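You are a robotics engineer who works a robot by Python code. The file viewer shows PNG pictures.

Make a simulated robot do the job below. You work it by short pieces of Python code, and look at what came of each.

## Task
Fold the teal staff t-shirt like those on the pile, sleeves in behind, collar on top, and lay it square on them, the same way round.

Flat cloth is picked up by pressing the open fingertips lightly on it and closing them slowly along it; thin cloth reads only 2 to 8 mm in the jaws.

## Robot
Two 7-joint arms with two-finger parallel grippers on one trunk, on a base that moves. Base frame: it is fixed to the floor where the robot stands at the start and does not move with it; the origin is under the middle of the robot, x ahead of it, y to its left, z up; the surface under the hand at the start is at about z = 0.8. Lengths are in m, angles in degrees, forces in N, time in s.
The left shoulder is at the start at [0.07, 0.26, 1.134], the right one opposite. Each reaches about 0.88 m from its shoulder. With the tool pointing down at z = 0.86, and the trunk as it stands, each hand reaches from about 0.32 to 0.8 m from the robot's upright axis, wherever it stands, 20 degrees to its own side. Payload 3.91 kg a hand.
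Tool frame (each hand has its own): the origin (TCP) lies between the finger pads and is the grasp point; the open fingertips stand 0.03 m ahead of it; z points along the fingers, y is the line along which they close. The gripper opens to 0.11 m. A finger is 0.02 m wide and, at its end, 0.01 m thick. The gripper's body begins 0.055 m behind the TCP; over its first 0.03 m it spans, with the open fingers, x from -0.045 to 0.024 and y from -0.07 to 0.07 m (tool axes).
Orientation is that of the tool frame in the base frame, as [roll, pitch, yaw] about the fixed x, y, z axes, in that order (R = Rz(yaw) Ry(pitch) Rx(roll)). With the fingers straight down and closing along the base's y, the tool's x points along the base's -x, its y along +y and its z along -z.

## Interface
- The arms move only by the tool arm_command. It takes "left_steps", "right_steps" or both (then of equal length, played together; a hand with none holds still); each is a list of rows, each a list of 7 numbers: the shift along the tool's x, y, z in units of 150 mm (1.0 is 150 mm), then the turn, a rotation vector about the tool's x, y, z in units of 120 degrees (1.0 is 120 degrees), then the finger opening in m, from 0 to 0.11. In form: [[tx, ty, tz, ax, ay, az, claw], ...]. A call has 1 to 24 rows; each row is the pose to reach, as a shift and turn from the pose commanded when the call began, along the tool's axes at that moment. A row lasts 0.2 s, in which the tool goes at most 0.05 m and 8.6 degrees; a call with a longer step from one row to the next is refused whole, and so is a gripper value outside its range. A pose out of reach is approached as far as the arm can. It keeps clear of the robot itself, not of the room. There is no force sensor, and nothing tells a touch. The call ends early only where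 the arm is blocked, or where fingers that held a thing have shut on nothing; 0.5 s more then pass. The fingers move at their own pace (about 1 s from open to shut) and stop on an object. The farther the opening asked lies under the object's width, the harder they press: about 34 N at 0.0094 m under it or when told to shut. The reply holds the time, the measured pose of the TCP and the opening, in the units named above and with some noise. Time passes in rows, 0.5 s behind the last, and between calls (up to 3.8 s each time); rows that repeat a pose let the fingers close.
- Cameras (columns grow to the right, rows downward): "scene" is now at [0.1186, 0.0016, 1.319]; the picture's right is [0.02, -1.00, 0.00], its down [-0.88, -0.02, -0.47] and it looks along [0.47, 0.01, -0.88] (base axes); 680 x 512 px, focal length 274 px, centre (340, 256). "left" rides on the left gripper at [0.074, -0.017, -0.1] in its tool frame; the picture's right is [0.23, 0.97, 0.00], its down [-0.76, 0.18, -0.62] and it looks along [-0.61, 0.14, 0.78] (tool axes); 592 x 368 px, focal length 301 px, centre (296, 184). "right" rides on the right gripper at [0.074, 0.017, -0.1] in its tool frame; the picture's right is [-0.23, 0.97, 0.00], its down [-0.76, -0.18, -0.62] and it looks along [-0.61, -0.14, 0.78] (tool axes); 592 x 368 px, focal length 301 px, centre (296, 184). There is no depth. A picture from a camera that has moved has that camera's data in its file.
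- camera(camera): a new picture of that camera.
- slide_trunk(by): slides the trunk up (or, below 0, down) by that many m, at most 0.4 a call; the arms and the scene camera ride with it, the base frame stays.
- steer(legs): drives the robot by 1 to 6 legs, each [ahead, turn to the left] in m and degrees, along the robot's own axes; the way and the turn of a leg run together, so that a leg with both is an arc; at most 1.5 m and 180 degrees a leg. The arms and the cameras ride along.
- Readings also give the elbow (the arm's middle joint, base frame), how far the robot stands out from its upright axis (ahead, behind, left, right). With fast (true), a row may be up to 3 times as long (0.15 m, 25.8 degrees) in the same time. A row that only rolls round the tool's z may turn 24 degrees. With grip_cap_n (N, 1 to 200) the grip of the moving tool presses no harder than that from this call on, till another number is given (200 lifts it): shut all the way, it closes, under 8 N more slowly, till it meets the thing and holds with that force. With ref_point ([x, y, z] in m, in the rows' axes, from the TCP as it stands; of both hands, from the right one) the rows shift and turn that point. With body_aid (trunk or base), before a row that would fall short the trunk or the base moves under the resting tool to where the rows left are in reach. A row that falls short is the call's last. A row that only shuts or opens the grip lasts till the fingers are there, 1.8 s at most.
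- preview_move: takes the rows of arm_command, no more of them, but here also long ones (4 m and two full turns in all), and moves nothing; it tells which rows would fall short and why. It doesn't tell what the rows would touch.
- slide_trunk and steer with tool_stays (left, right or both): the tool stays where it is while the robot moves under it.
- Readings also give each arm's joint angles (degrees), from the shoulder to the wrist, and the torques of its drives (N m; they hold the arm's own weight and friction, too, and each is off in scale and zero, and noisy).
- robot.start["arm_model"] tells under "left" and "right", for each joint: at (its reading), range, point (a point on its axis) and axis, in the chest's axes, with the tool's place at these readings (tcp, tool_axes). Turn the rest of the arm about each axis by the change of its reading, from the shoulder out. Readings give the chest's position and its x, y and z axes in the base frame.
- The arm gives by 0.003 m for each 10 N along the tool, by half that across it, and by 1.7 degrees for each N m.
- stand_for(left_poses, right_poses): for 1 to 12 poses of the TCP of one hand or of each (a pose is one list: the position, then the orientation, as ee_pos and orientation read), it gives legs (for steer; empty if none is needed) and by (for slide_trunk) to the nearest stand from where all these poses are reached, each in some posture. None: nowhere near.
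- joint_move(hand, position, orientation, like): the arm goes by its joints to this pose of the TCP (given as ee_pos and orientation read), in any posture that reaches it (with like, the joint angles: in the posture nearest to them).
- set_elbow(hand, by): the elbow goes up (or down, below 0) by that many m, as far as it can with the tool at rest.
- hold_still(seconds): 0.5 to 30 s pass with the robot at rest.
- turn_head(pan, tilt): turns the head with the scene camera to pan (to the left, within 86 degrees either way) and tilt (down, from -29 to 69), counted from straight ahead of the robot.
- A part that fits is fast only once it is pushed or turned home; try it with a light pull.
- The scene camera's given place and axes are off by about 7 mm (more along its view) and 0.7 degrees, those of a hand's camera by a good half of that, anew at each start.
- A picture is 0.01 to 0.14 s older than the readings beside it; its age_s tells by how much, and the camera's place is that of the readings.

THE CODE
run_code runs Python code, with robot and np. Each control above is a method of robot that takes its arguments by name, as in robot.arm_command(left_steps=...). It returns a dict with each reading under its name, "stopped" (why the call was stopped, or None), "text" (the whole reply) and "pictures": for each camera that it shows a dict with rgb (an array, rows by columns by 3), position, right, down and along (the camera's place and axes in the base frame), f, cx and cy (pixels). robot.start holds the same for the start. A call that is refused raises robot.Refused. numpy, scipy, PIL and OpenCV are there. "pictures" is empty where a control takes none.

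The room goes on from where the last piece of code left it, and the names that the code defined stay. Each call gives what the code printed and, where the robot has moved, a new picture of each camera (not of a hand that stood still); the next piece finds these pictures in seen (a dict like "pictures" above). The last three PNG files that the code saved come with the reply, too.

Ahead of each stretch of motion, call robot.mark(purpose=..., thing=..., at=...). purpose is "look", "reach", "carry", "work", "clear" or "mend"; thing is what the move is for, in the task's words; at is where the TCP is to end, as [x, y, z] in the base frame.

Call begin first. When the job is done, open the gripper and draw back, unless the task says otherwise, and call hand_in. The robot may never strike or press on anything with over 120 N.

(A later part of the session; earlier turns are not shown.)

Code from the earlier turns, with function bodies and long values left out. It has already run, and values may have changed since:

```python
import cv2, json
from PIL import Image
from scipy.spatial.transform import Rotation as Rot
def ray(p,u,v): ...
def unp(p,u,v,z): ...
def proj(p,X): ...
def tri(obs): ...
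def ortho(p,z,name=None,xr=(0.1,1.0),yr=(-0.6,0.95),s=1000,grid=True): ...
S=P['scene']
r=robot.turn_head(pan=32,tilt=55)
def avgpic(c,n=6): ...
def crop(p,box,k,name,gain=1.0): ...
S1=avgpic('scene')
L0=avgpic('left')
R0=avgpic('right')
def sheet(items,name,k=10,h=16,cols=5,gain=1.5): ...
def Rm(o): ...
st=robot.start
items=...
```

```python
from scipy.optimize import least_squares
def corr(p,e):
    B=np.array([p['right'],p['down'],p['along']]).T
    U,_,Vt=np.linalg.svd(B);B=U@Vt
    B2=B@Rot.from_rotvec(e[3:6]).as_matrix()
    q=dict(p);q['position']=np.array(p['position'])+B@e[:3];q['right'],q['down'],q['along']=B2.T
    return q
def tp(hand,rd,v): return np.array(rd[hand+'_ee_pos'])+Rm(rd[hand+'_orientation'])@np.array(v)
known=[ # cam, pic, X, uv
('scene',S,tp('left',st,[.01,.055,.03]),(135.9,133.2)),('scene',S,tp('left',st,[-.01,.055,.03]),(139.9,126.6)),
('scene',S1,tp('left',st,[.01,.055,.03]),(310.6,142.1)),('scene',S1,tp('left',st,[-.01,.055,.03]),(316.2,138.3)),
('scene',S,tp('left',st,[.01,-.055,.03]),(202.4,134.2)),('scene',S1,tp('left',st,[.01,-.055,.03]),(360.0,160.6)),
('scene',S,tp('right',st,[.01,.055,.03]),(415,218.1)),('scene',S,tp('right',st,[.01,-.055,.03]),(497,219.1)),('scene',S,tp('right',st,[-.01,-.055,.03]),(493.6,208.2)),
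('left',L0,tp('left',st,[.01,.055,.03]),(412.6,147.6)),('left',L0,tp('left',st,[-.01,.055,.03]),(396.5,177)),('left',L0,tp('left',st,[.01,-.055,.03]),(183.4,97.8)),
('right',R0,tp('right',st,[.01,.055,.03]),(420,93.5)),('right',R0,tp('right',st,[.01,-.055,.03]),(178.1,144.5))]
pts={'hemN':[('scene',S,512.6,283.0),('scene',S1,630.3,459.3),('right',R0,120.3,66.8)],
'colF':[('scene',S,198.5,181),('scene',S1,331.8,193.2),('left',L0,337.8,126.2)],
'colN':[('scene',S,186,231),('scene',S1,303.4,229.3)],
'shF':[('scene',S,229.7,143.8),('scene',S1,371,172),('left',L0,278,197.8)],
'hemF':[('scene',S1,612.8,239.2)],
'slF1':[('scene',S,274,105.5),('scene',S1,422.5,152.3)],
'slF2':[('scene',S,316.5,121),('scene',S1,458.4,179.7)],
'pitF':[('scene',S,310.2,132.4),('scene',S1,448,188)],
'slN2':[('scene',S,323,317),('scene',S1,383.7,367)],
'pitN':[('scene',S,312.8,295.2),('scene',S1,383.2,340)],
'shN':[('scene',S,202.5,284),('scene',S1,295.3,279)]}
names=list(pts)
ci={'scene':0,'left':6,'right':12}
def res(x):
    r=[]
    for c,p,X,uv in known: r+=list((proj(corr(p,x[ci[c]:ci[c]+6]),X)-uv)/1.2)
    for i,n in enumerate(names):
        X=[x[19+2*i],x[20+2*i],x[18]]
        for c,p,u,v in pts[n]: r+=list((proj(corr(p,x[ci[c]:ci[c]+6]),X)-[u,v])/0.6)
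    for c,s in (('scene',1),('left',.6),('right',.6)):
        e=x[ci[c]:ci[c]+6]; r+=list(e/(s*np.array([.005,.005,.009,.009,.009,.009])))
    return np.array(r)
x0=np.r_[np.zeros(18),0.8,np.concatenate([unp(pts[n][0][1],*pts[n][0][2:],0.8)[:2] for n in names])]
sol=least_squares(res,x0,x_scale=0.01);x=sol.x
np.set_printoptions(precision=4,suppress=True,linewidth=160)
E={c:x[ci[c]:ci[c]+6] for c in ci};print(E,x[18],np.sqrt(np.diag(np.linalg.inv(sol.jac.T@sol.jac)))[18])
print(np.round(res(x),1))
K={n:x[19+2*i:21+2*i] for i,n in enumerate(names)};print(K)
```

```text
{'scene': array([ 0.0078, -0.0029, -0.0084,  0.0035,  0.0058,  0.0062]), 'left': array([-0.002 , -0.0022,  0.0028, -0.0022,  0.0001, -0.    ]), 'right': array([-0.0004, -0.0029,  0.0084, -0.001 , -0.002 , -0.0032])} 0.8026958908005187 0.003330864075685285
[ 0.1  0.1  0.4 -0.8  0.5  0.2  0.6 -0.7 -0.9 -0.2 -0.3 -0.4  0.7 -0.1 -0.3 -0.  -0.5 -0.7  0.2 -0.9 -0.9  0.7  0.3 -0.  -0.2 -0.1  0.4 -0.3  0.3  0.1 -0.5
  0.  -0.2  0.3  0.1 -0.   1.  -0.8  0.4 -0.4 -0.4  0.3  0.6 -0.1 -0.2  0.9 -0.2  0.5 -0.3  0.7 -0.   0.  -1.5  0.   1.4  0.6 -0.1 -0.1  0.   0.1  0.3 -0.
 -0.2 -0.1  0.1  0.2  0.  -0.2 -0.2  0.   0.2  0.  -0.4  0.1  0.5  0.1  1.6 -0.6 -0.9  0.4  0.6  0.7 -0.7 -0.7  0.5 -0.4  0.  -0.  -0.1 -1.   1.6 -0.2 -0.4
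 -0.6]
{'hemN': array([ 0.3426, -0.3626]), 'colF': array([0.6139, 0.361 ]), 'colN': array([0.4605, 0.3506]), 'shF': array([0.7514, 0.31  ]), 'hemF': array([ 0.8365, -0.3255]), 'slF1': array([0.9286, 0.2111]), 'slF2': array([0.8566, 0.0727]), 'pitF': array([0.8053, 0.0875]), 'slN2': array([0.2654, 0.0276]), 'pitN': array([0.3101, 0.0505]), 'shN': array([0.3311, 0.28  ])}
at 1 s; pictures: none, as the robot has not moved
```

```python
def C(c,p): return corr(p,E[c])
Sc,S1c,L0c,R0c=C('scene',S),C('scene',S1),C('left',L0),C('right',R0)
print('corner',tri([(Sc,173.5,198.5),(S1c,307.5,199.5),(L0c,386.5,77)]))
print('lower corner',tri([(Sc,177,209),(S1c,305.5,208),(L0c,386,57)]))
print('text',tri([(Sc,118,225.5),(S1c,259,203),(L0c,518,19)]))
print('near corner',tri([(Sc,142,309.5),(S1c,244.5,276.5)]))
print('logo',tri([(Sc,52.5,264),(S1c,206,212)]),tri([(Sc,92.5,261),(S1c,231,222)]))
print('collar',tri([(Sc,6,233.5),(S1c,190,178)]))
O=(K['hemN']+K['hemF'])/2; cc=(K['colF']+K['colN'])/2
U=(cc-O)/np.linalg.norm(cc-O); W=np.array([U[1],-U[0]])
print(O,U,W,np.degrees(np.arctan2(W[1],W[0])))
def sh(X): X=np.array(X)[:2]-O; return np.array([X@U,X@W])
def B(u,w,z): return np.r_[O+U*u+W*w,z]
for n in K: print(n,sh(K[n]))
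for n,(u,v) in dict(FR=(307.5,199.5),NR=(244.5,276.5),NL=(138.5,228),FL=(212,165.5),cF=(190,178),cN=(150.5,211),lowNR=(238,284)).items():
    print(n,[ (unp(S1c,u,v,z)[:2],sh(unp(S1c,u,v,z))) for z in (0.82,0.835)])
def orthoS(p,z,name=None,ur=(-0.1,1.2),wr=(-0.45,0.45),s=1200,gain=1.4):
    us=np.arange(ur[1],ur[0],-1/s);ws=np.arange(wr[1],wr[0],-1/s)
    Uu,Ww=np.meshgrid(us,ws)
    Q=np.stack([O[0]+U[0]*Uu+W[0]*Ww,O[1]+U[1]*Uu+W[1]*Ww,np.full_like(Uu,z)],-1)
    uv=proj(p,Q).astype(np.float32)
    im=cv2.remap(np.clip(p['rgb']*float(gain),0,255).astype(np.uint8),uv[...,0],uv[...,1],cv2.INTER_CUBIC)
    w=(Q-np.array(p['position']))@np.array(p['along']); im[w<0.02]=0
    ov=im.copy()
    for x in np.arange(np.ceil(wr[0]*20)/20,wr[1],0.05):
        r=int(round((wr[1]-x)*s));cv2.line(ov,(0,r),(im.shape[1],r),(255,255,255),1)
    for y in np.arange(np.ceil(ur[0]*20)/20,ur[1],0.05):
        c=int(round((ur[1]-y)*s));cv2.line(ov,(c,0),(c,im.shape[0]),(255,255,255),1)
    im=cv2.addWeighted(im,0.8,ov,0.2,0)
    for x in np.arange(np.ceil(wr[0]*10)/10,wr[1],0.1):
        r=int(round((wr[1]-x)*s));cv2.putText(im,'%.1f'%x,(2,r-2),0,0.5,(255,255,0),1)
    for y in np.arange(np.ceil(ur[0]*10)/10,ur[1],0.1):
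        c=int(round((ur[1]-y)*s));cv2.putText(im,'%.1f'%y,(c+2,14),0,0.5,(255,255,0),1)
    if name: Image.fromarray(im).save(name)
    return im
orthoS(S1c,0.803,'o2.png');
```

```text
corner (array([0.5346, 0.3874, 0.8277]), [array([0.2, 0.1]), array([ 0.4, -0.1]), array([ 1.3, -0.4])])
lower corner (array([0.5198, 0.3853, 0.8086]), [array([ 0. , -0.3]), array([0.5, 0.3]), array([ 1.5, -0.4])])
text (array([0.4554, 0.4854, 0.8295]), [array([-0.1,  0.1]), array([0.6, 0.3]), array([1.9, 0. ])])
near corner (array([0.2678, 0.3649, 0.8296]), [array([ 0. , -0.2]), array([-0.1,  0.1])])
logo (array([0.3617, 0.5853, 0.8254]), [array([ 0. , -0.1]), array([-0.,  0.])]) (array([0.3658, 0.4982, 0.8336]), [array([ 0. , -0.1]), array([-0.1,  0.1])])
collar (array([0.4481, 0.7591, 0.8012]), [array([-0.1,  0.3]), array([ 0.2, -0.2])])
[ 0.5896 -0.344 ] [-0.0747  0.9972] [0.9972 0.0747] 4.282375627840798
hemN [-0.0001 -0.2477]
colF [0.7013 0.0769]
colN [ 0.7024 -0.0769]
shF [0.6402 0.2102]
hemF [0.0001 0.2477]
slF1 [0.5283 0.3795]
slF2 [0.3956 0.2974]
pitF [0.4143 0.2473]
slN2 [ 0.3948 -0.2955]
pitN [ 0.4143 -0.2493]
shN [ 0.6416 -0.2111]
FR [(array([0.5401, 0.3934]), array([0.7391, 0.0058])), (array([0.5279, 0.383 ]), array([ 0.7296, -0.0073]))]
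NR [(array([0.2711, 0.3712]), array([ 0.737 , -0.2642])), (array([0.2666, 0.3614]), array([ 0.7276, -0.2694]))]
NL [(array([0.2383, 0.6922]), array([ 1.0596, -0.2729])), (array([0.2348, 0.6731]), array([ 1.0408, -0.2778]))]
FL [(array([0.5096, 0.7224]), array([ 1.0694, -0.0001])), (array([0.4982, 0.7023]), array([ 1.0503, -0.013 ]))]
cF [(array([0.4356, 0.7333]), array([ 1.0858, -0.0731])), (array([0.4264, 0.7129]), array([ 1.0662, -0.0838]))]
cN [(array([0.2915, 0.7171]), array([ 1.0804, -0.218 ])), (array([0.2864, 0.6972]), array([ 1.061 , -0.2246]))]
lowNR [(array([0.2497, 0.3701]), array([ 0.7376, -0.2855])), (array([0.2459, 0.3603]), array([ 0.7281, -0.2901]))]
at 1 s; pictures: o2.png
```

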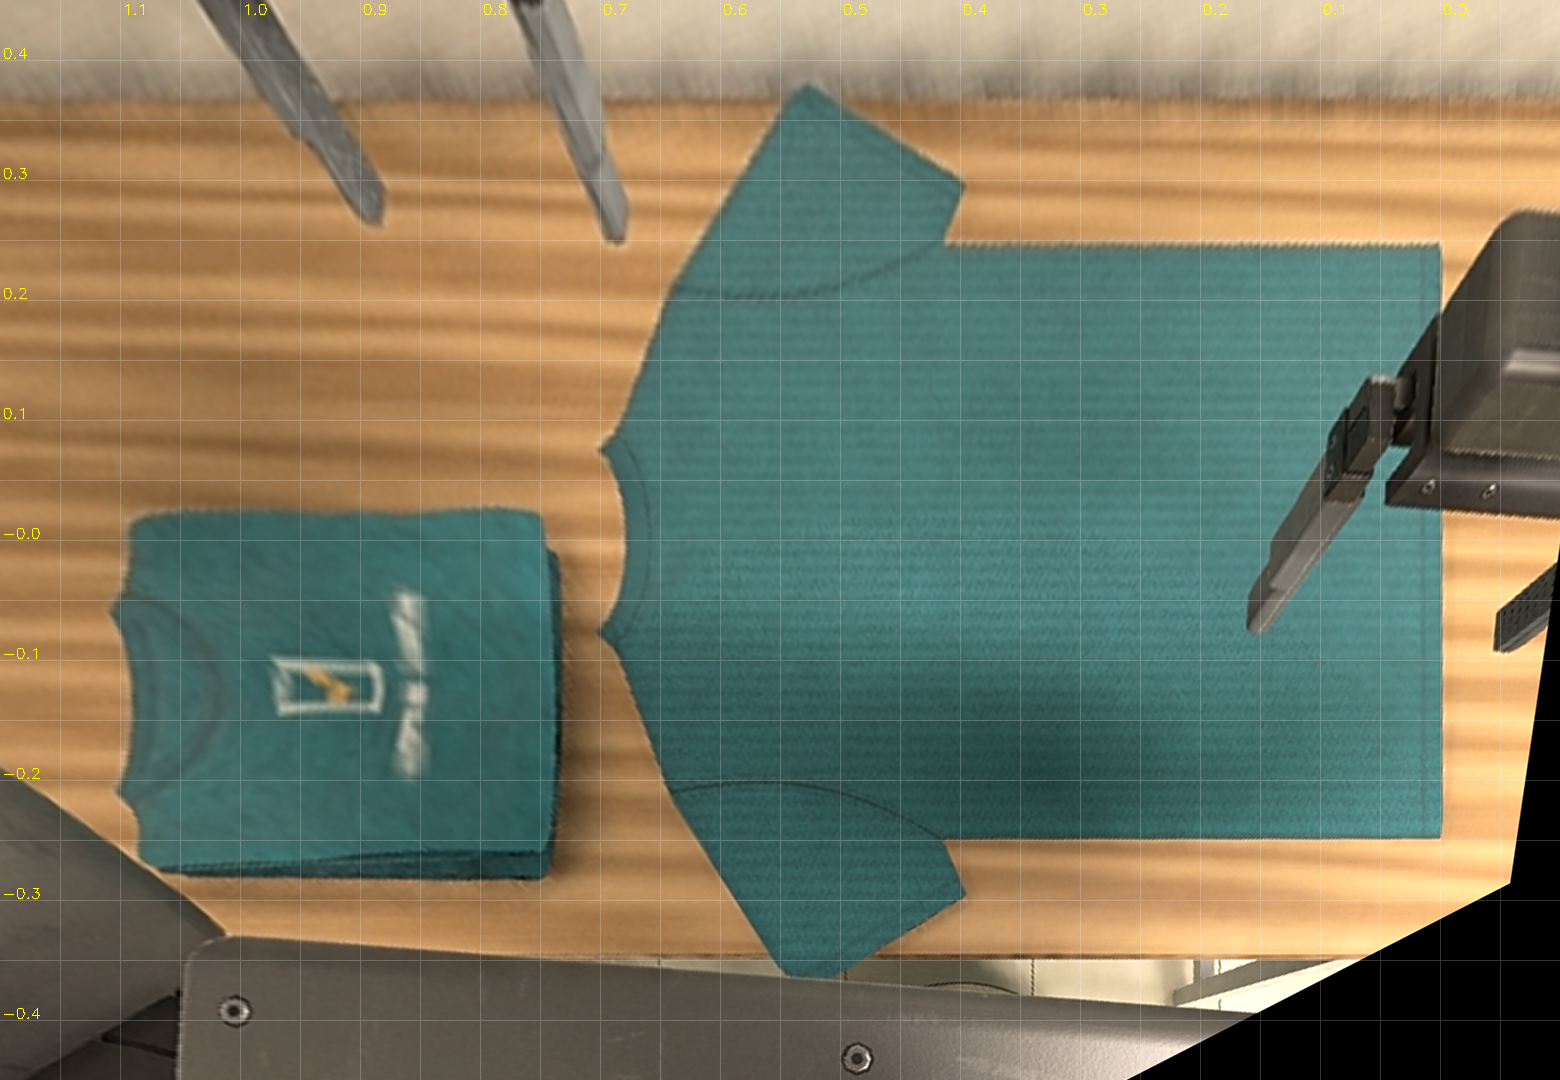

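```python
AM=robot.start['arm_model']
def fk(hand,q,full=False):
    m=AM[hand];R=np.eye(3);t=np.zeros(3);pts=[]
    for i in range(7):
        a=np.array(m['axis'][i]);a=a/np.linalg.norm(a);p=np.array(m['point'][i])
        pts.append(R@p+t)
        Ri=Rot.from_rotvec(a*np.radians(q[i]-m['at'][i])).as_matrix()
        t=t+R@(p-Ri@p);R=R@Ri
    T=R@np.array(m['tcp'])+t;Rt=R@np.array(m['tool_axes']).T
    return (T,Rt,np.array(pts)) if full else (T,Rt)
for e in (2,10,20,30,50):
    q=list(AM['left']['at']);q[3]=e
    T,Rt,pp=fk('left',q,True);print(e,np.linalg.norm(pp[5]-pp[1]))
TH=np.degrees(np.arctan2(W[1],W[0]))
def ori(yaw=0,tilt=0,roll=0):
    # yaw about z from the shirt axes; tilt>0: fingers lean to the tool's -x side (ahead at yaw 0); roll about tool x
    R=Rot.from_euler('z',TH+yaw,degrees=True)*Rot.from_euler('y',-tilt,degrees=True)*Rot.from_euler('x',roll,degrees=True)*Rot.from_matrix(np.diag([-1.,1,-1]))
    return R
def pose(p,R): return list(map(float,np.r_[p,R.as_euler('xyz',degrees=True)]))
print(ori(0,30).as_matrix())
for tilt in (0,20,30,45,55):
    z=0.8+0.03*np.cos(np.radians(tilt));dw=0.03*np.sin(np.radians(tilt))
    for nm,(l,r_) in dict(far=((0.54,0.32),(0.04,0.23)),far2=((0.6,0.24),(0.04,0.23))).items():
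        a=robot.stand_for(left_poses=[pose(B(l[0],l[1]-dw,z),ori(0,tilt))],right_poses=[pose(B(r_[0],r_[1]-dw,z),ori(0,tilt))])
        print(tilt,nm,a['text'].replace('\n',' | '))
for tilt in (-20,0,20,30):
    z=0.8+0.03*np.cos(np.radians(tilt));dw=0.03*np.sin(np.radians(tilt))
    a=robot.stand_for(left_poses=[pose(B(0.54,-0.32-dw,z),ori(0,tilt))],right_poses=[pose(B(0.04,-0.23-dw,z),ori(0,tilt))])
    print(tilt,'near',a['text'].replace('\n',' | '))
```

```text
2 0.6364517403917892
10 0.6385454178836825
20 0.6370162093615772
30 0.6308944696339053
50 0.6051308089834734
[[-0.8636 -0.0747  0.4986]
 [-0.0647  0.9972  0.0373]
 [-0.5    -0.     -0.866 ]]
0 far legs: [[0.225, 0.0]] | by: -0.1
0 far2 legs: [[0.225, 0.0]] | by: 0.0
20 far legs: [[0.225, 0.0]] | by: 0.0
20 far2 legs: [[0.15, 0.0]] | by: 0.0
30 far legs: [[0.15, 0.0]] | by: -0.1
30 far2 legs: [[0.15, 0.0]] | by: 0.0
45 far legs: [[0.15, 0.0]] | by: 0.0
45 far2 legs: [[0.075, 0.0]] | by: 0.0
55 far legs: [[0.15, 0.0]] | by: 0.0
55 far2 legs: [[0.075, 0.0]] | by: 0.0
-20 near legs: [[0.0, -90.0], [-0.075, 0.0], [0.0, 90.0]] | by: 0.0
0 near legs: [] | by: 0.2
20 near legs: [] | by: 0.2
30 near legs: [] | by: 0.2
at 1 s; pictures: scene
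```

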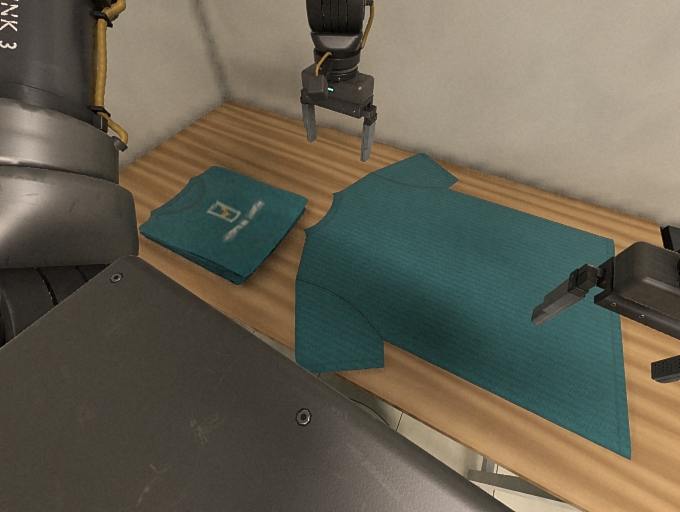

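```python
import time
def jac(hand,q):
    m=AM[hand];R=np.eye(3);t=np.zeros(3);pts=[];ax=[]
    for i in range(7):
        a=np.array(m['axis'][i]);a=a/np.linalg.norm(a);p=np.array(m['point'][i])
        pts.append(R@p+t);ax.append(R@a)
        th=np.radians(q[i]-m['at'][i]);Kx=np.array([[0,-a[2],a[1]],[a[2],0,-a[0]],[-a[1],a[0],0]])
        Ri=np.eye(3)+np.sin(th)*Kx+(1-np.cos(th))*Kx@Kx
        t=t+R@(p-Ri@p);R=R@Ri
    T=R@np.array(m['tcp'])+t;Rt=R@np.array(m['tool_axes']).T
    pts=np.array(pts);ax=np.array(ax)
    J=np.vstack([np.cross(ax,T-pts).T,ax.T*0.2])
    return T,Rt,pts,J
def ik(hand,p,R,q0,base=(0,0,0),cz=1.1343,it=80,free7=False):
    Rb=Rot.from_euler('z',base[2],degrees=True).as_matrix()
    p=Rb.T@(np.array(p)-[base[0],base[1],cz]);R=Rb.T@R.as_matrix()
    rg=np.array(AM[hand]['range'],float).copy();rg[:,0]+=2;rg[:,1]-=2
    if free7: rg[6]=[-999,999]
    q=np.array(q0,float)
    for k in range(it):
        T,Rt,pts,J=jac(hand,q)
        e=np.r_[p-T,0.2*Rot.from_matrix(R@Rt.T).as_rotvec()]
        if np.linalg.norm(e)<3e-4: break
        act=np.ones(7)
        for _ in range(3):
            Ja=J*act;dq=np.degrees(Ja.T@np.linalg.solve(Ja@Ja.T+2e-4*np.eye(6),e))
            bad=((q<=rg[:,0]+1e-6)&(dq<0))|((q>=rg[:,1]-1e-6)&(dq>0))
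            if not bad.any():break
            act[bad]=0
        dq*=min(1,15/max(1e-9,abs(dq).max()));q=np.clip(q+dq,rg[:,0],rg[:,1])
    return q,np.linalg.norm(e),(pts@Rb.T+[base[0],base[1],cz])
def tipP(u,w,z,R): return B(u,w,z)-0.03*R.as_matrix()[:,2]
for cz in (1.134,1.234,1.334):
  print('cz',cz)
  for hand,lst in (('left',[(0.515,-0.335,0),(0.515,-0.335,15),(0.515,-0.335,-15),(0.515,0.07,0),(0.515,-0.08,-20),(0.515,0.19,30),(0.515,0.19,45)]),('right',[(0.04,-0.235,0),(0.04,-0.235,20),(0.04,-0.03,0),(0.04,-0.18,-20),(0.04,0.09,20)])):
    for u,w,t in lst:
        R=ori(0,t);q,e,pp=ik(hand,tipP(u,w,0.8,R),R,AM[hand]['at'],cz=cz,free7=True)
        print(hand,u,w,t,np.round(q),round(e,3),pp[3].round(2))
```

```text
cz 1.134
left 0.515 -0.335 0 [ 119.  -19. -145.  142.  -23.  -10.  226.] 0.054 [0.39 0.12 1.28]
left 0.515 -0.335 15 [ 105.  -21. -127.  142.  -59.  -12.  249.] 0.083 [0.41 0.1  1.21]
left 0.515 -0.335 -15 [ 115.   -4. -145.  142.  -23.   -3.  214.] 0.021 [0.42 0.22 1.27]
left 0.515 0.07 0 [ 102.   11. -127.   72.  -60.   21.  157.] 0.0 [0.44 0.31 1.19]
left 0.515 -0.08 -20 [ 102.   16. -123.   93.  -64.   30.  169.] 0.0 [0.44 0.34 1.19]
left 0.515 0.19 30 [  98.   12. -128.   70.  -46.   -8.  156.] 0.0 [0.44 0.32 1.17]
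left 0.515 0.19 45 [  96.   15. -129.   82.  -39.  -32.  159.] 0.0 [0.44 0.34 1.16]
right 0.04 -0.235 0 [ 109.   49. -130.  139.  -63.  -10. -191.] 0.0 [ 0.33 -0.53  1.2 ]
right 0.04 -0.235 20 [ 113.   52. -145.  142.  -47.  -31. -201.] 0.034 [ 0.3  -0.55  1.21]
right 0.04 -0.03 0 [ 100.   35. -118.   92.  -68.    8. -218.] 0.0 [ 0.39 -0.46  1.18]
right 0.04 -0.18 -20 [ 101.   40. -120.  109.  -76.   18. -209.] 0.0 [ 0.37 -0.48  1.18]
right 0.04 0.09 20 [  96.   33. -115.   80.  -55.   -5. -226.] 0.0 [ 0.4  -0.44  1.16]
cz 1.234
left 0.515 -0.335 0 [  91.  -12. -145.  142.  -47.  -38.  232.] 0.008 [0.44 0.16 1.21]
left 0.515 -0.335 15 [  80.  -21. -145.  142.  -75.  -46.  260.] 0.034 [0.41 0.11 1.15]
left 0.515 -0.335 -15 [  83.   12. -126.  137.  -58.  -19.  211.] 0.0 [0.44 0.31 1.17]
left 0.515 0.07 0 [  90.    8. -130.   63.  -53.   17.  155.] 0.0 [0.45 0.29 1.22]
left 0.515 -0.08 -20 [  91.   13. -127.   83.  -58.   24.  164.] 0.0 [0.44 0.32 1.22]
left 0.515 0.19 30 [  86.    9. -130.   59.  -38.  -10.  152.] 0.0 [0.45 0.3  1.19]
left 0.515 0.19 45 [  85.   13. -131.   71.  -29.  -33.  153.] 0.0 [0.44 0.32 1.18]
right 0.04 -0.235 0 [  91.   48. -129.  128.  -58.  -22. -200.] 0.0 [ 0.34 -0.52  1.22]
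right 0.04 -0.235 20 [  89.   51. -141.  138.  -38.  -54. -210.] 0.0 [ 0.32 -0.54  1.21]
right 0.04 -0.03 0 [  89.   33. -119.   84.  -60.    2. -222.] 0.0 [ 0.4  -0.44  1.21]
right 0.04 -0.18 -20 [  88.   37. -122.  100.  -69.   10. -214.] 0.0 [ 0.39 -0.47  1.21]
right 0.04 0.09 20 [  85.   30. -117.   72.  -46.   -8. -231.] 0.0 [ 0.41 -0.43  1.19]
cz 1.334
left 0.515 -0.335 0 [  69.    4. -137.  127.  -61.  -45.  214.] 0.0 [0.42 0.26 1.18]
left 0.515 -0.335 15 [  64.  -10. -145.  128.  -82.  -57.  248.] 0.011 [0.39 0.18 1.15]
left 0.515 -0.335 -15 [  70.   14. -130.  120.  -54.  -24.  194.] 0.0 [0.41 0.33 1.19]
left 0.515 0.07 0 [  77.    2. -134.   45.  -47.   19.  149.] 0.0 [0.44 0.25 1.23]
left 0.515 -0.08 -20 [  79.    8. -131.   68.  -53.   23.  158.] 0.0 [0.44 0.29 1.24]
left 0.515 0.19 30 [  72.    3. -132.   37.  -30.   -5.  146.] 0.0 [0.42 0.25 1.2 ]
left 0.515 0.19 45 [  71.    7. -134.   51.  -18.  -28.  147.] 0.0 [0.42 0.28 1.19]
right 0.04 -0.235 0 [  75.   45. -128.  113.  -47.  -27. -213.] 0.0 [ 0.34 -0.51  1.24]
right 0.04 -0.235 20 [  71.   51. -139.  122.  -14.  -53. -234.] 0.0 [ 0.31 -0.54  1.23]
right 0.04 -0.03 0 [  77.   28. -121.   70.  -52.    1. -229.] 0.0 [ 0.4  -0.41  1.24]
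right 0.04 -0.18 -20 [  76.   32. -123.   85.  -62.    7. -221.] 0.0 [ 0.39 -0.44  1.24]
right 0.04 0.09 20 [  74.   24. -118.   56.  -36.   -6. -236.] 0.0 [ 0.41 -0.39  1.22]
at 1 s; pictures: none, as the robot has not moved
```

```python
from scipy.interpolate import PchipInterpolator
def G(yaw=-180,ta=0,tl=0):
    # yaw about z from the shirt axes; ta>0: fingers point ahead (+w); tl>0: fingers point left (+u)
    lean=Rot.from_euler('y',-ta,degrees=True)*Rot.from_euler('x',tl,degrees=True)
    return Rot.from_euler('z',TH,degrees=True)*lean*Rot.from_euler('z',yaw,degrees=True)*Rot.from_matrix(np.diag([-1.,1,-1]))
def st2pose(s):   # s = [u,w,z_tip,yaw,ta,tl,grip]
    R=G(*s[3:6]);return tipP(s[0],s[1],s[2],R),R,float(s[6])
cmd={};cur={};last={}
def sync(r,hands=('left','right')):
    for h in hands: cmd[h]=(np.array(r[h+'_ee_pos']),Rot.from_euler('xyz',r[h+'_orientation'],degrees=True))
def tipstate(r,h):
    R=Rm(r[h+'_orientation']);t=np.array(r[h+'_ee_pos'])+0.03*R[:,2]
    return np.r_[sh(t),t[2]]
def rows(h,states):
    p0,R0_=cmd[h];out=[];pp,Rp=p0,R0_;prev=np.zeros(3)
    for s in states:
        p,R,g=st2pose(s)
        assert np.linalg.norm(p-pp)<0.0499,('step',h,np.linalg.norm(p-pp))
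        assert np.degrees((Rp.inv()*R).magnitude())<8.59,('turn',h,np.degrees((Rp.inv()*R).magnitude()))
        rv=(R0_.inv()*R).as_rotvec();n=np.linalg.norm(rv)
        if n>1e-6:
            alt=rv*(1-2*np.pi/n)
            if np.linalg.norm(alt-prev)<np.linalg.norm(rv-prev): rv=alt
        prev=rv
        out.append([float(v) for v in np.r_[R0_.inv().apply(p-p0)/0.15,np.degrees(rv)/120,np.clip(g,0,0.11)]]);pp,Rp=p,R
    return out
def path(keys,ts):
    # keys: states at row numbers ts (ts[0]=0); gives the states of rows 1..ts[-1]
    return PchipInterpolator(ts,np.array(keys,float),axis=0)(np.arange(1,ts[-1]+1))
def kw(L,R):
    a={}
    if L is not None:a['left_steps']=rows('left',L)
    if R is not None:a['right_steps']=rows('right',R)
    return a
def prev(L=None,R=None):
    print(robot.preview_move(**kw(L,R))['text'])
def rep(r):
    print('t',r['clock'],'stopped',r['stopped'])
    for h in ('left','right'):
        print(h,'tip',tipstate(r,h),'aim',np.round(cur.get(h,[0]),4),'grip',r[h+'_grip_width'],'\n   q',r[h+'_joint angles'],'tq',r[h+'_joint torques'],'elbow',r[h+'_elbow'])
    print('chest',r['chest position'],'base',r['robot x, y, heading'])
def go(L=None,R=None,**k):
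    global last
    r=robot.arm_command(**kw(L,R),**k)
    for h,Sx in (('left',L),('right',R)):
        if Sx is not None:
            cur[h]=np.array(Sx[-1],float);cmd[h]=st2pose(Sx[-1])[:2]
    last=r;rep(r)
    extra=[l for l in r['text'].split('\n') if not l.startswith(('clock','left_','right_','trunk','robot x','stands','chest','head'))]
    if extra:print(extra)
    return r
def tcp(s): return [round(float(v),3) for v in st2pose(s)[0]]
HL=[0.522,-0.328,0.845,-180,0,0,0.05];HR=[0.037,-0.233,0.845,-180,0,0,0.05]
robot.mark(purpose="reach",thing="teal staff t-shirt: near sleeve and near hem corner",at=tcp(HL))
r=robot.slide_trunk(by=0.2);sync(r);last=r
for h in ('left','right'): cur[h]=np.r_[tipstate(r,h),-TH,0,0,0.11]
rep(r)
def ease(n,a=2):
    v=np.minimum(1,np.minimum(np.arange(1,n+1)/(a+.0),np.arange(n,0,-1)/(a+.0)));return np.cumsum(v)/v.sum()
def approach(h,goal,n,mid):
    P_=path([cur[h],mid,goal],[0,n//2,n]);P_[:,3]=cur[h][3]+(goal[3]-cur[h][3])*ease(n);return P_
L=approach('left',HL,23,[0.58,-0.16,1.02,0,0,0,0.08]);R=approach('right',HR,23,[0.09,-0.21,1.03,0,0,0,0.08])
prev(L,R)
```

```text
t 4.4 stopped None
left tip [ 0.6334 -0.019   1.2196] aim [ 0.6334 -0.019   1.2196 -4.2824  0.      0.      0.11  ] grip 0.11 
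   q [131.4, 32.1, -123.6, 100.9, -74.5, 31.9, 152.9] tq [14.97, -5.42, 7.01, -4.95, -0.25, 0.32, -0.12] elbow [0.332, 0.44, 1.542]
right tip [ 0.199  -0.2234  1.2243] aim [ 0.199  -0.2234  1.2243 -4.2824  0.      0.      0.11  ] grip 0.11 
   q [130.1, 27.5, -96.0, 137.6, -70.7, 32.9, -156.0] tq [12.18, -2.29, 7.43, -2.69, 0.15, -0.08, -0.05] elbow [0.34, -0.408, 1.557]
chest [0.0005, 0.0001, 1.3336] base [0.0028, -0.002, -0.1]
every row is in reach
at 4 s; pictures: scene, right, left
```

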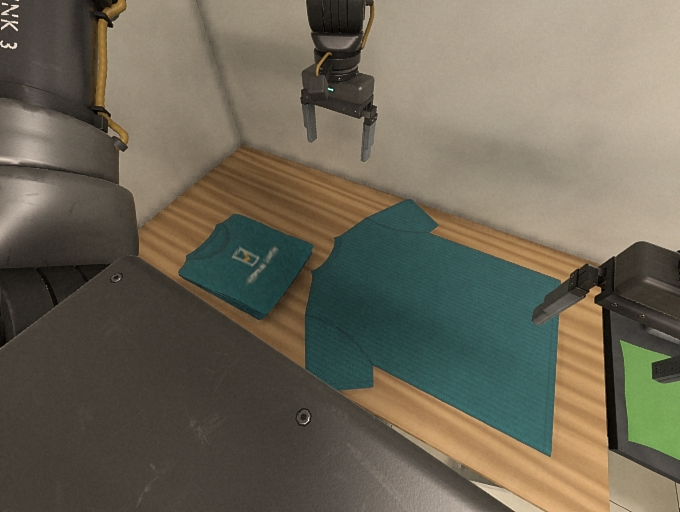

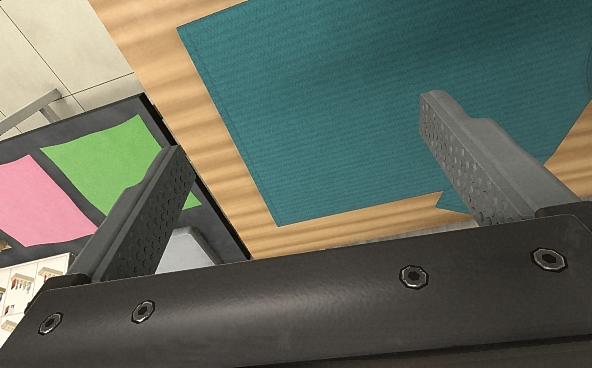

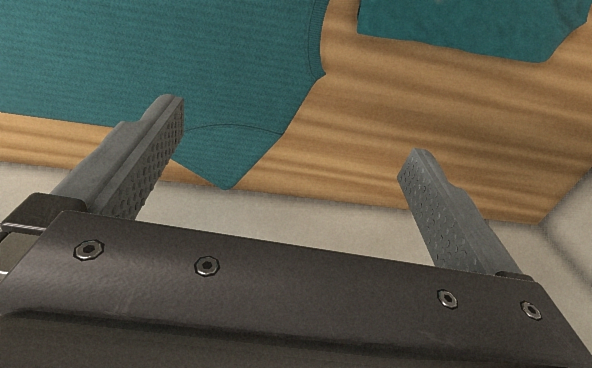

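```python
S2=avgpic('scene',3);L2=avgpic('left',3);R2=avgpic('right',3)
r=go(L,R)
```

```text
t 9.7 stopped None
left tip [ 0.5221 -0.3283  0.8452] aim [   0.522   -0.328    0.845 -180.       0.       0.       0.05 ] grip 0.0489 
   q [72.7, 4.6, -132.2, 135.2, -69.8, -42.7, 43.4] tq [12.6, -0.22, 4.9, 5.36, 0.16, 0.24, 0.04] elbow [0.426, 0.267, 1.202]
right tip [ 0.0365 -0.2326  0.8453] aim [   0.037   -0.233    0.845 -180.       0.       0.       0.05 ] grip 0.0489 
   q [79.6, 48.1, -124.2, 119.7, -55.0, -25.5, -28.7] tq [12.97, -0.25, 6.62, 4.06, 0.18, -0.08, -0.1] elbow [0.334, -0.525, 1.269]
chest [0.0003, 0.0, 1.3348] base [0.0028, -0.002, -0.1]
["left joints allow a turn about the tool's z of: [210.0, -130.0]", "right joints allow a turn about the tool's z of: [200.0, -140.0]"]
at 10 s; pictures: scene, right, left
```

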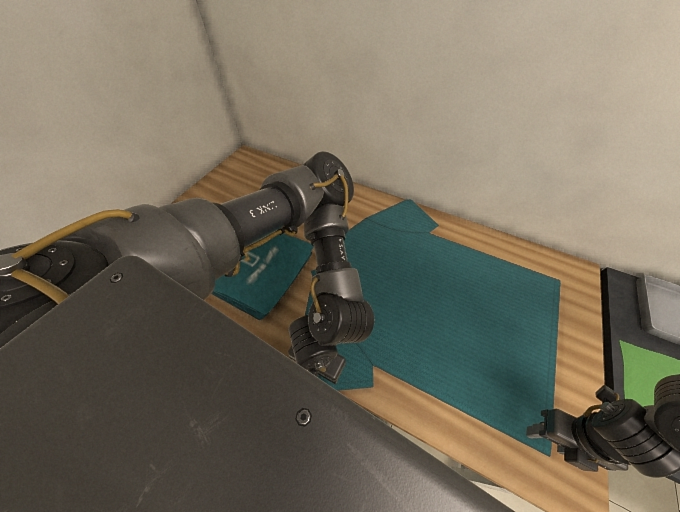

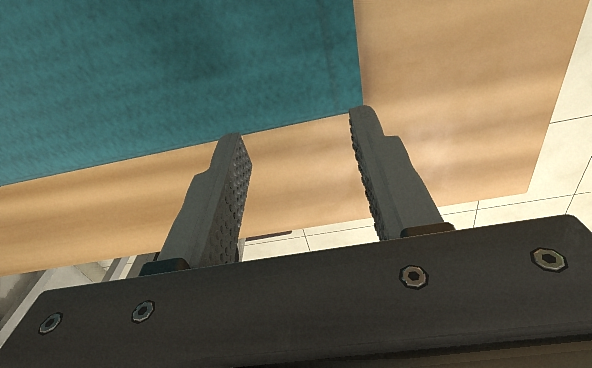

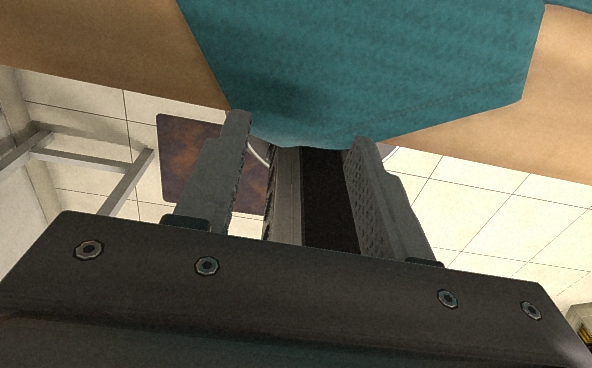

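```python
L3=avgpic('left',4);R3=avgpic('right',4);rd3=r
crop(L3,(120,80,440,270),5,'c1.png',1.5)
crop(R3,(0,220,320,368),5,'c2.png',1.3)
crop(R3,(200,60,420,200),6,'c3.png',1.3)
```

```text
at 10 s; pictures: c1.png, c2.png, c3.png
```

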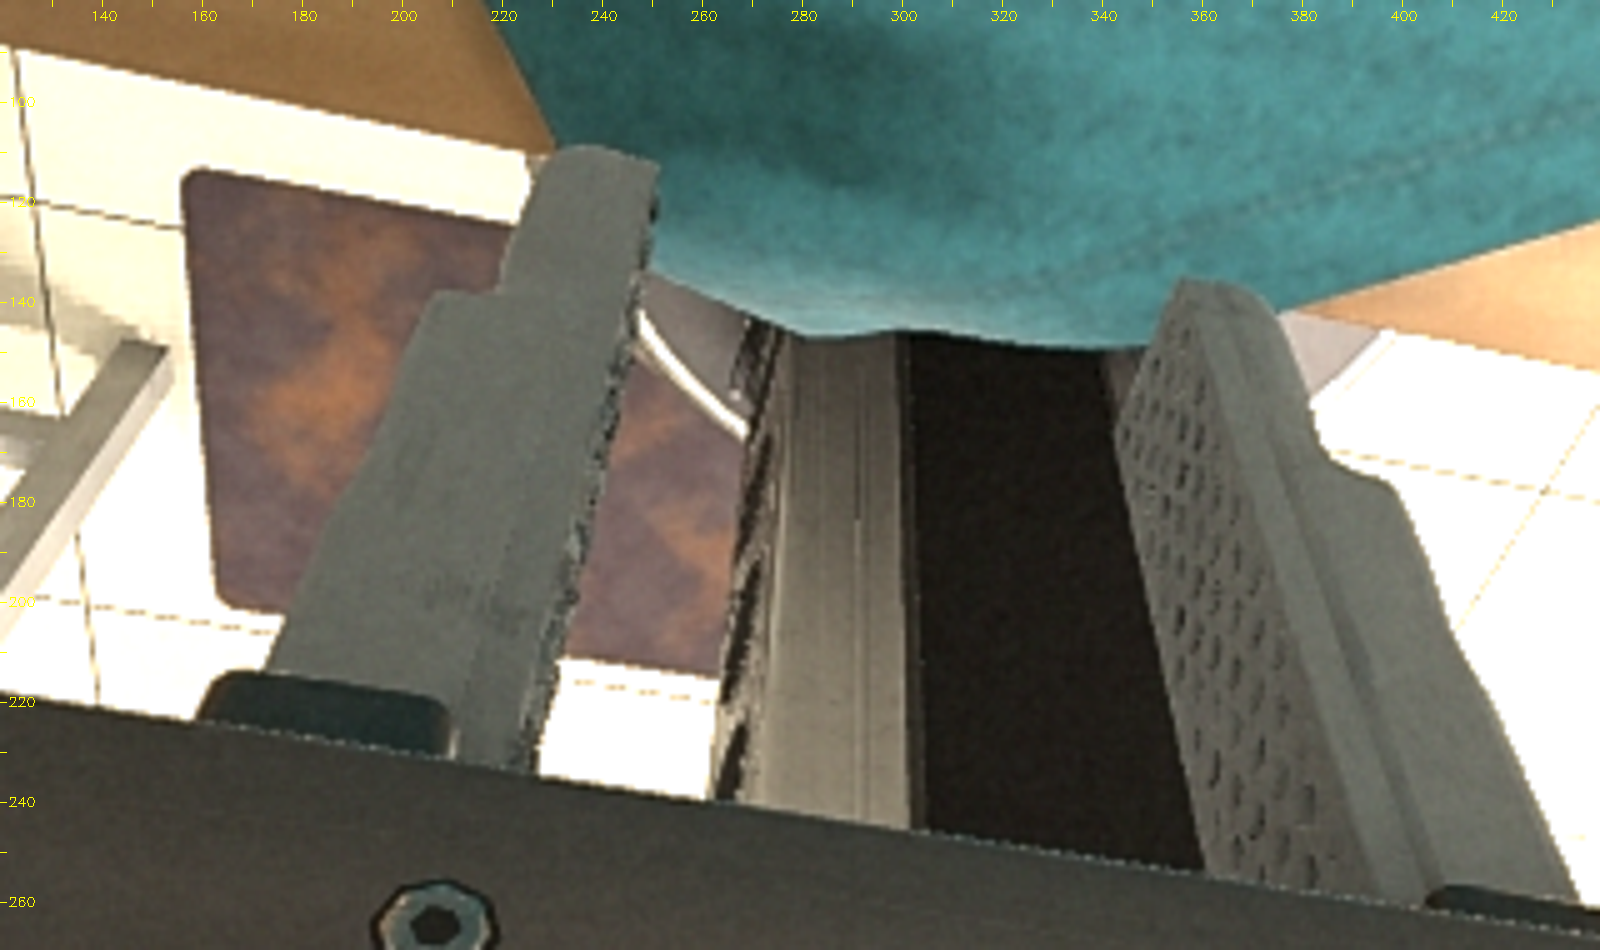

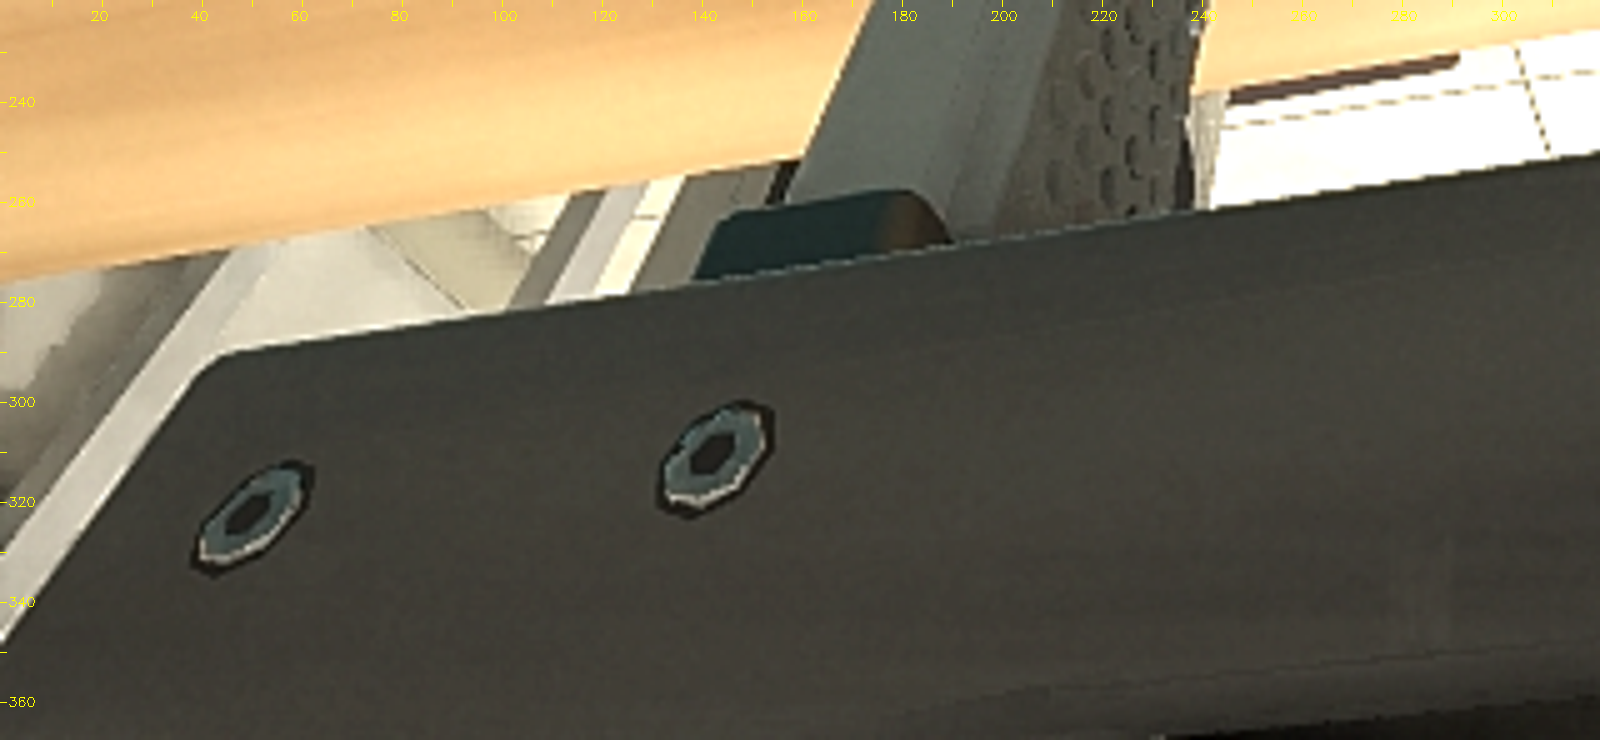

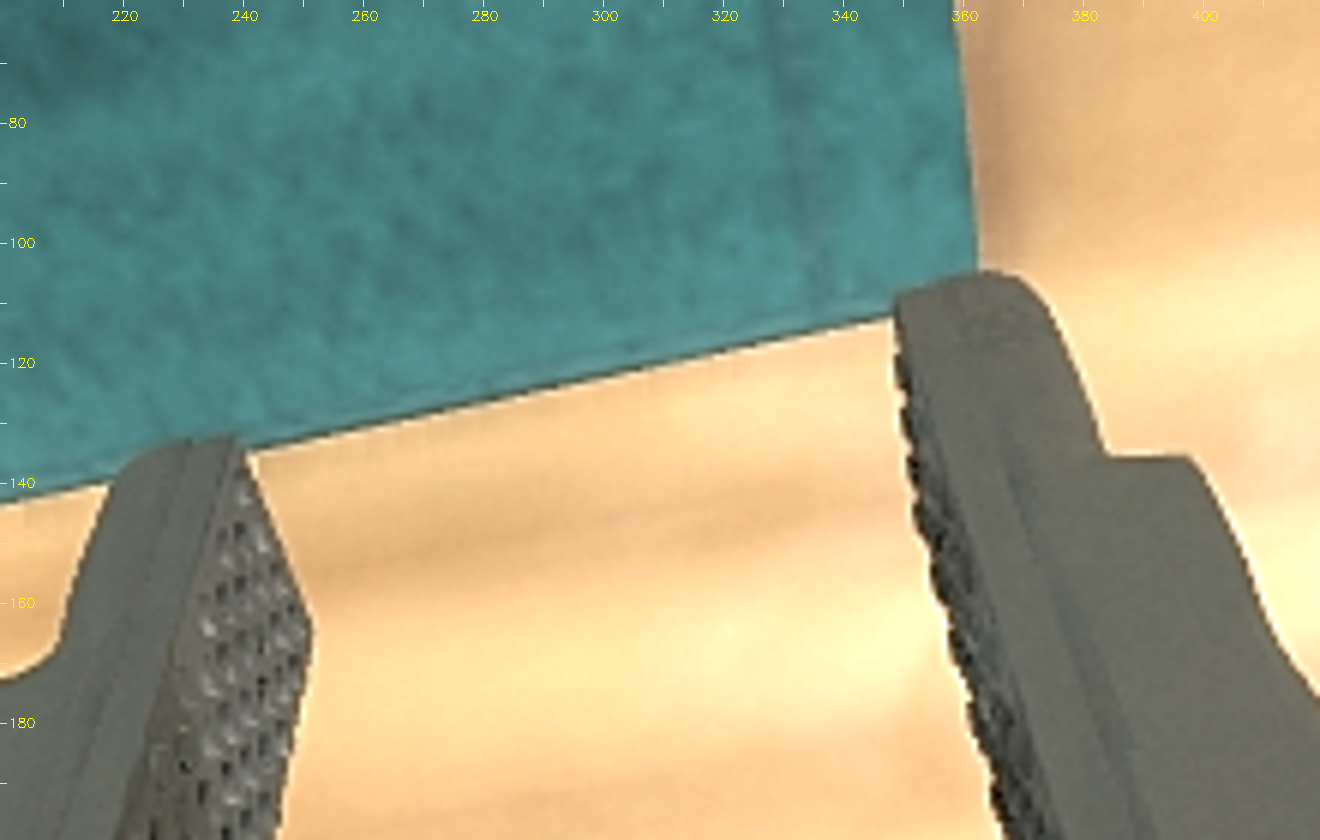

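```python
known+=[('right',R3,tp('right',rd3,[.01,.0245,.03]),(348.3,109)),('right',R3,tp('right',rd3,[.01,-.0245,.03]),(238.8,132.3)),('right',R3,tp('right',rd3,[-.01,-.0245,.03]),(251.5,164)),
('left',L3,tp('left',rd3,[.01,-.0245,.03]),(251,112.5)),('left',L3,tp('left',rd3,[.01,.0245,.03]),(355.5,135.5)),('left',L3,tp('left',rd3,[-.01,.0245,.03]),(342.3,165))]
items=[('hemN',R3,362.8,108.8),('slN2',L3,522,100),('pitN',L3,545,4),('hemN',R2,176,28),('hemF',R2,278,226),('slF2',R2,435,207),('pitF',R2,444,191),('colF',L2,326,75),('shF',L2,284,133),('slF1',L2,228,190),('hemN',S2,551,456),('hemF',S2,560,280),('slN2',S2,373,387),('pitN',S2,372,364),('colN',S2,311,271),('colF',S2,334,238),('slF2',S2,439,226),('shN',S2,305,318)]
sheet(items,'g.png',cols=6,k=10,h=14)
```

```text
at 10 s; pictures: g.png
```

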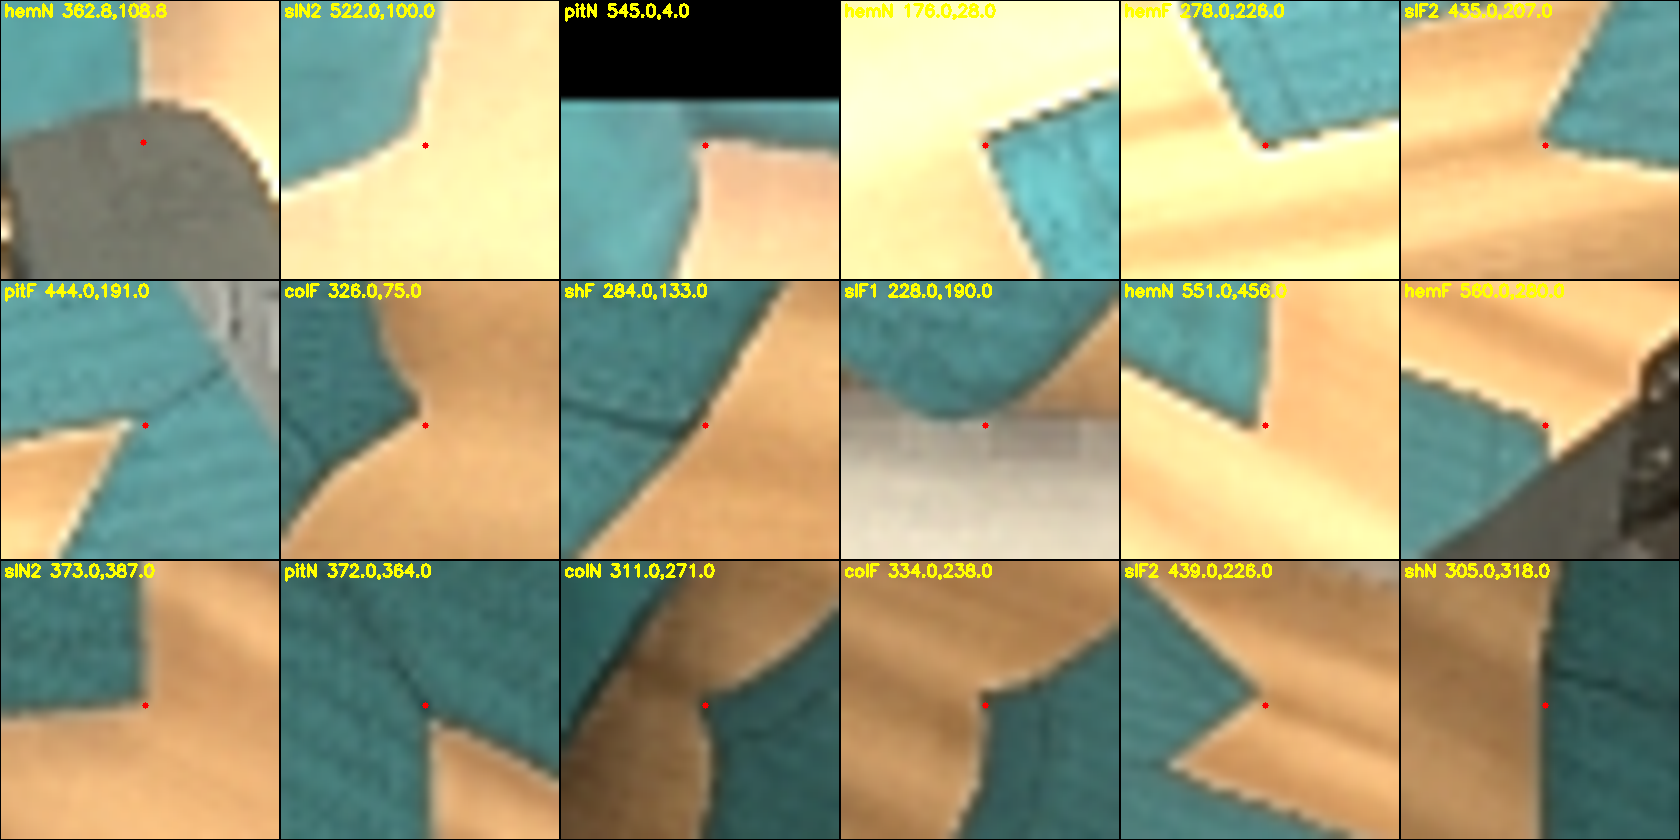

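```python
pts['hemN']+=[('right',R3,362.8,108.8),('right',R2,176,27),('scene',S2,550.2,456.4)]
pts['hemF']+=[('right',R2,277.3,226.5),('scene',S2,560.3,280)]
pts['slN2']+=[('left',L3,520.8,99),('scene',S2,372.8,386.6)]
pts['pitN']+=[('left',L3,543.5,3.3),('scene',S2,372.5,365.2)]
pts['slF2']+=[('right',R2,434.4,206.4),('scene',S2,438.6,225)]
pts['pitF']+=[('right',R2,442.7,190.3)]
pts['colF']+=[('left',L2,325.8,73.5),('scene',S2,333.3,236.6)]
pts['shF']+=[('left',L2,282,134.3)]
pts['colN']+=[('scene',S2,310.3,270)]
pts['shN']+=[('scene',S2,304.7,314.7)]
sol=least_squares(res,x,x_scale=0.01,loss='soft_l1');x=sol.x
E={c:x[ci[c]:ci[c]+6] for c in ci};print(E,x[18],np.sqrt(np.diag(np.linalg.inv(sol.jac.T@sol.jac)))[18])
print(np.round(res(x),1))
K={n:x[19+2*i:21+2*i] for i,n in enumerate(names)}
for n in K: print(n,sh(K[n]))
L3c,R3c=C('left',L3),C('right',R3)
def xy2(a,b):
    (o1,d1),(o2,d2)=ray(*a),ray(*b)
    t=np.linalg.solve(np.c_[d1[:2],-d2[:2]],o2[:2]-o1[:2]);return o1+d1*t[0],o2+d2*t[1]
print('column corner',xy2((L3c,273,230),(R3c,130,268)),'band',xy2((L3c,304,235),(R3c,155,257)))
print('band right',[unp(L3c,357,240,z) for z in (0.5,0.6,0.65,0.7)])
print('table edge',[sh(unp(L3c,u,v,0.8)) for u,v in ((125,89),(225,110),(400,146))],[sh(unp(R3c,u,v,0.8)) for u,v in ((2,276),(528,191))])
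print('sleeve top edge',[sh(unp(L3c,u,v,0.803)) for u,v in ((176,0),(216,80),(230,109))])
```

```text
{'scene': array([ 0.0096, -0.0035, -0.008 ,  0.0018,  0.0026,  0.0043]), 'left': array([-0.0028, -0.0019,  0.0027,  0.0009,  0.0053,  0.0009]), 'right': array([-0.0006, -0.0012,  0.0087, -0.0016,  0.0012, -0.0039])} 0.8015391392858224 0.000883618859826546
[ 0.3 -0.2  0.5 -1.2  0.6 -0.   0.7 -0.9 -0.8 -0.5 -0.2 -0.6  0.5 -0.  -0.2  0.2 -0.4 -0.6 -0.1 -0.7 -1.1  0.9  0.4  0.1 -0.4 -3.8 -0.3 -3.7 -1.8  1.2  1.2
  0.1  1.8  2.4  1.7  0.  -0.8 -1.  -1.   2.1  0.3 -0.8 -0.5 -0.2 -0.2 -0.5  0.1  0.2 -0.3  0.6 -0.1 -0.4  0.1  0.   0.8 -0.8  0.5 -0.2  0.   0.1  0.5  0.5
 -0.5  0.1  0.3 -0.4  0.3  0.7 -0.1  0.8 -0.2  0.3 -0.5  1.1  0.4 -0.3  0.2  0.2  0.  -0.2 -0.1 -0.5 -1.6 -0.   1.4  0.4  0.2  0.2  0.2  0.4  0.5  0.2  0.1
 -0.2  0.2 -0.1 -0.2 -0.1 -0.1 -0.1  0.6  0.1  0.2  0.3 -0.4 -0.5  0.6  0.5 -1.7  0.7 -1.9  0.2  0.6  0.  -0.4  0.2 -0.2  0.1  0.2  0.3  0.1 -0.3  1.9 -0.7
 -0.9  0.2  0.3  0.5 -0.9 -0.6  0.5  0.2  1.   0.2 -0.2 -0.4  1.6 -0.3  0.2 -0.7]
hemN [-0.0008 -0.2455]
colF [0.7027 0.0764]
colN [ 0.7037 -0.0769]
shF [0.6415 0.2101]
hemF [0.0017 0.2482]
slF1 [0.5303 0.3791]
slF2 [0.3967 0.2964]
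pitF [0.4157 0.2474]
slN2 [ 0.394  -0.2953]
pitN [ 0.4161 -0.25  ]
shN [ 0.6419 -0.2116]
column corner (array([-0.0637,  0.1029,  0.6356]), array([-0.0637,  0.1029,  0.576 ])) band (array([-0.0592,  0.0512,  0.6367]), array([-0.0592,  0.0512,  0.556 ]))
band right [array([-0.1832, -0.125 ,  0.5   ]), array([-0.0822, -0.0612,  0.6   ]), array([-0.0318, -0.0293,  0.65  ]), array([0.0187, 0.0027, 0.7   ])]
table edge [array([ 0.6232, -0.3422]), array([ 0.5652, -0.3425]), array([ 0.4492, -0.3424])] [array([ 0.351, -0.342]), array([-0.113 , -0.3375])]
sleeve top edge [array([ 0.5926, -0.2889]), array([ 0.5712, -0.3238]), array([ 0.5619, -0.3396])]
at 10 s; pictures: none, as the robot has not moved
```

```python
gl=[0.526,-0.325,0.799,-180,0,0,0.05];gr=[0.037,-0.231,0.799,-180,0,0,0.05]
def lin(h,goal,n,a=2): 
    return cur[h]+np.outer(ease(n,a),np.array(goal,float)-cur[h])
def down(h,goal,fr=(0.3,0.62,0.84,0.95,1.0)): return cur[h]+np.outer(fr,np.array(goal,float)-cur[h])
robot.mark(purpose="reach",thing="teal staff t-shirt: near sleeve and near hem corner",at=tcp(gl))
r=go(down('left',gl),down('right',gr))
```

```text
t 11.2 stopped None
left tip [ 0.5262 -0.3255  0.802 ] aim [   0.526   -0.325    0.799 -180.       0.       0.       0.05 ] grip 0.0489 
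   q [65.4, 11.4, -129.2, 127.1, -67.9, -45.4, 29.1] tq [10.91, 1.23, 3.22, 3.21, -0.36, 0.08, -0.04] elbow [0.404, 0.312, 1.16]
right tip [ 0.0368 -0.231   0.8024] aim [   0.037   -0.231    0.799 -180.       0.       0.       0.05 ] grip 0.0489 
   q [73.7, 46.2, -124.1, 113.0, -50.1, -27.1, -33.9] tq [9.84, -0.03, 4.65, 2.92, 0.63, -0.17, -0.01] elbow [0.335, -0.515, 1.238]
chest [-0.0011, -0.0, 1.3336] base [0.0028, -0.002, -0.1]
["left joints allow a turn about the tool's z of: [200.0, -140.0]", "right joints allow a turn about the tool's z of: [210.0, -140.0]"]
at 11 s; pictures: scene, right, left
```

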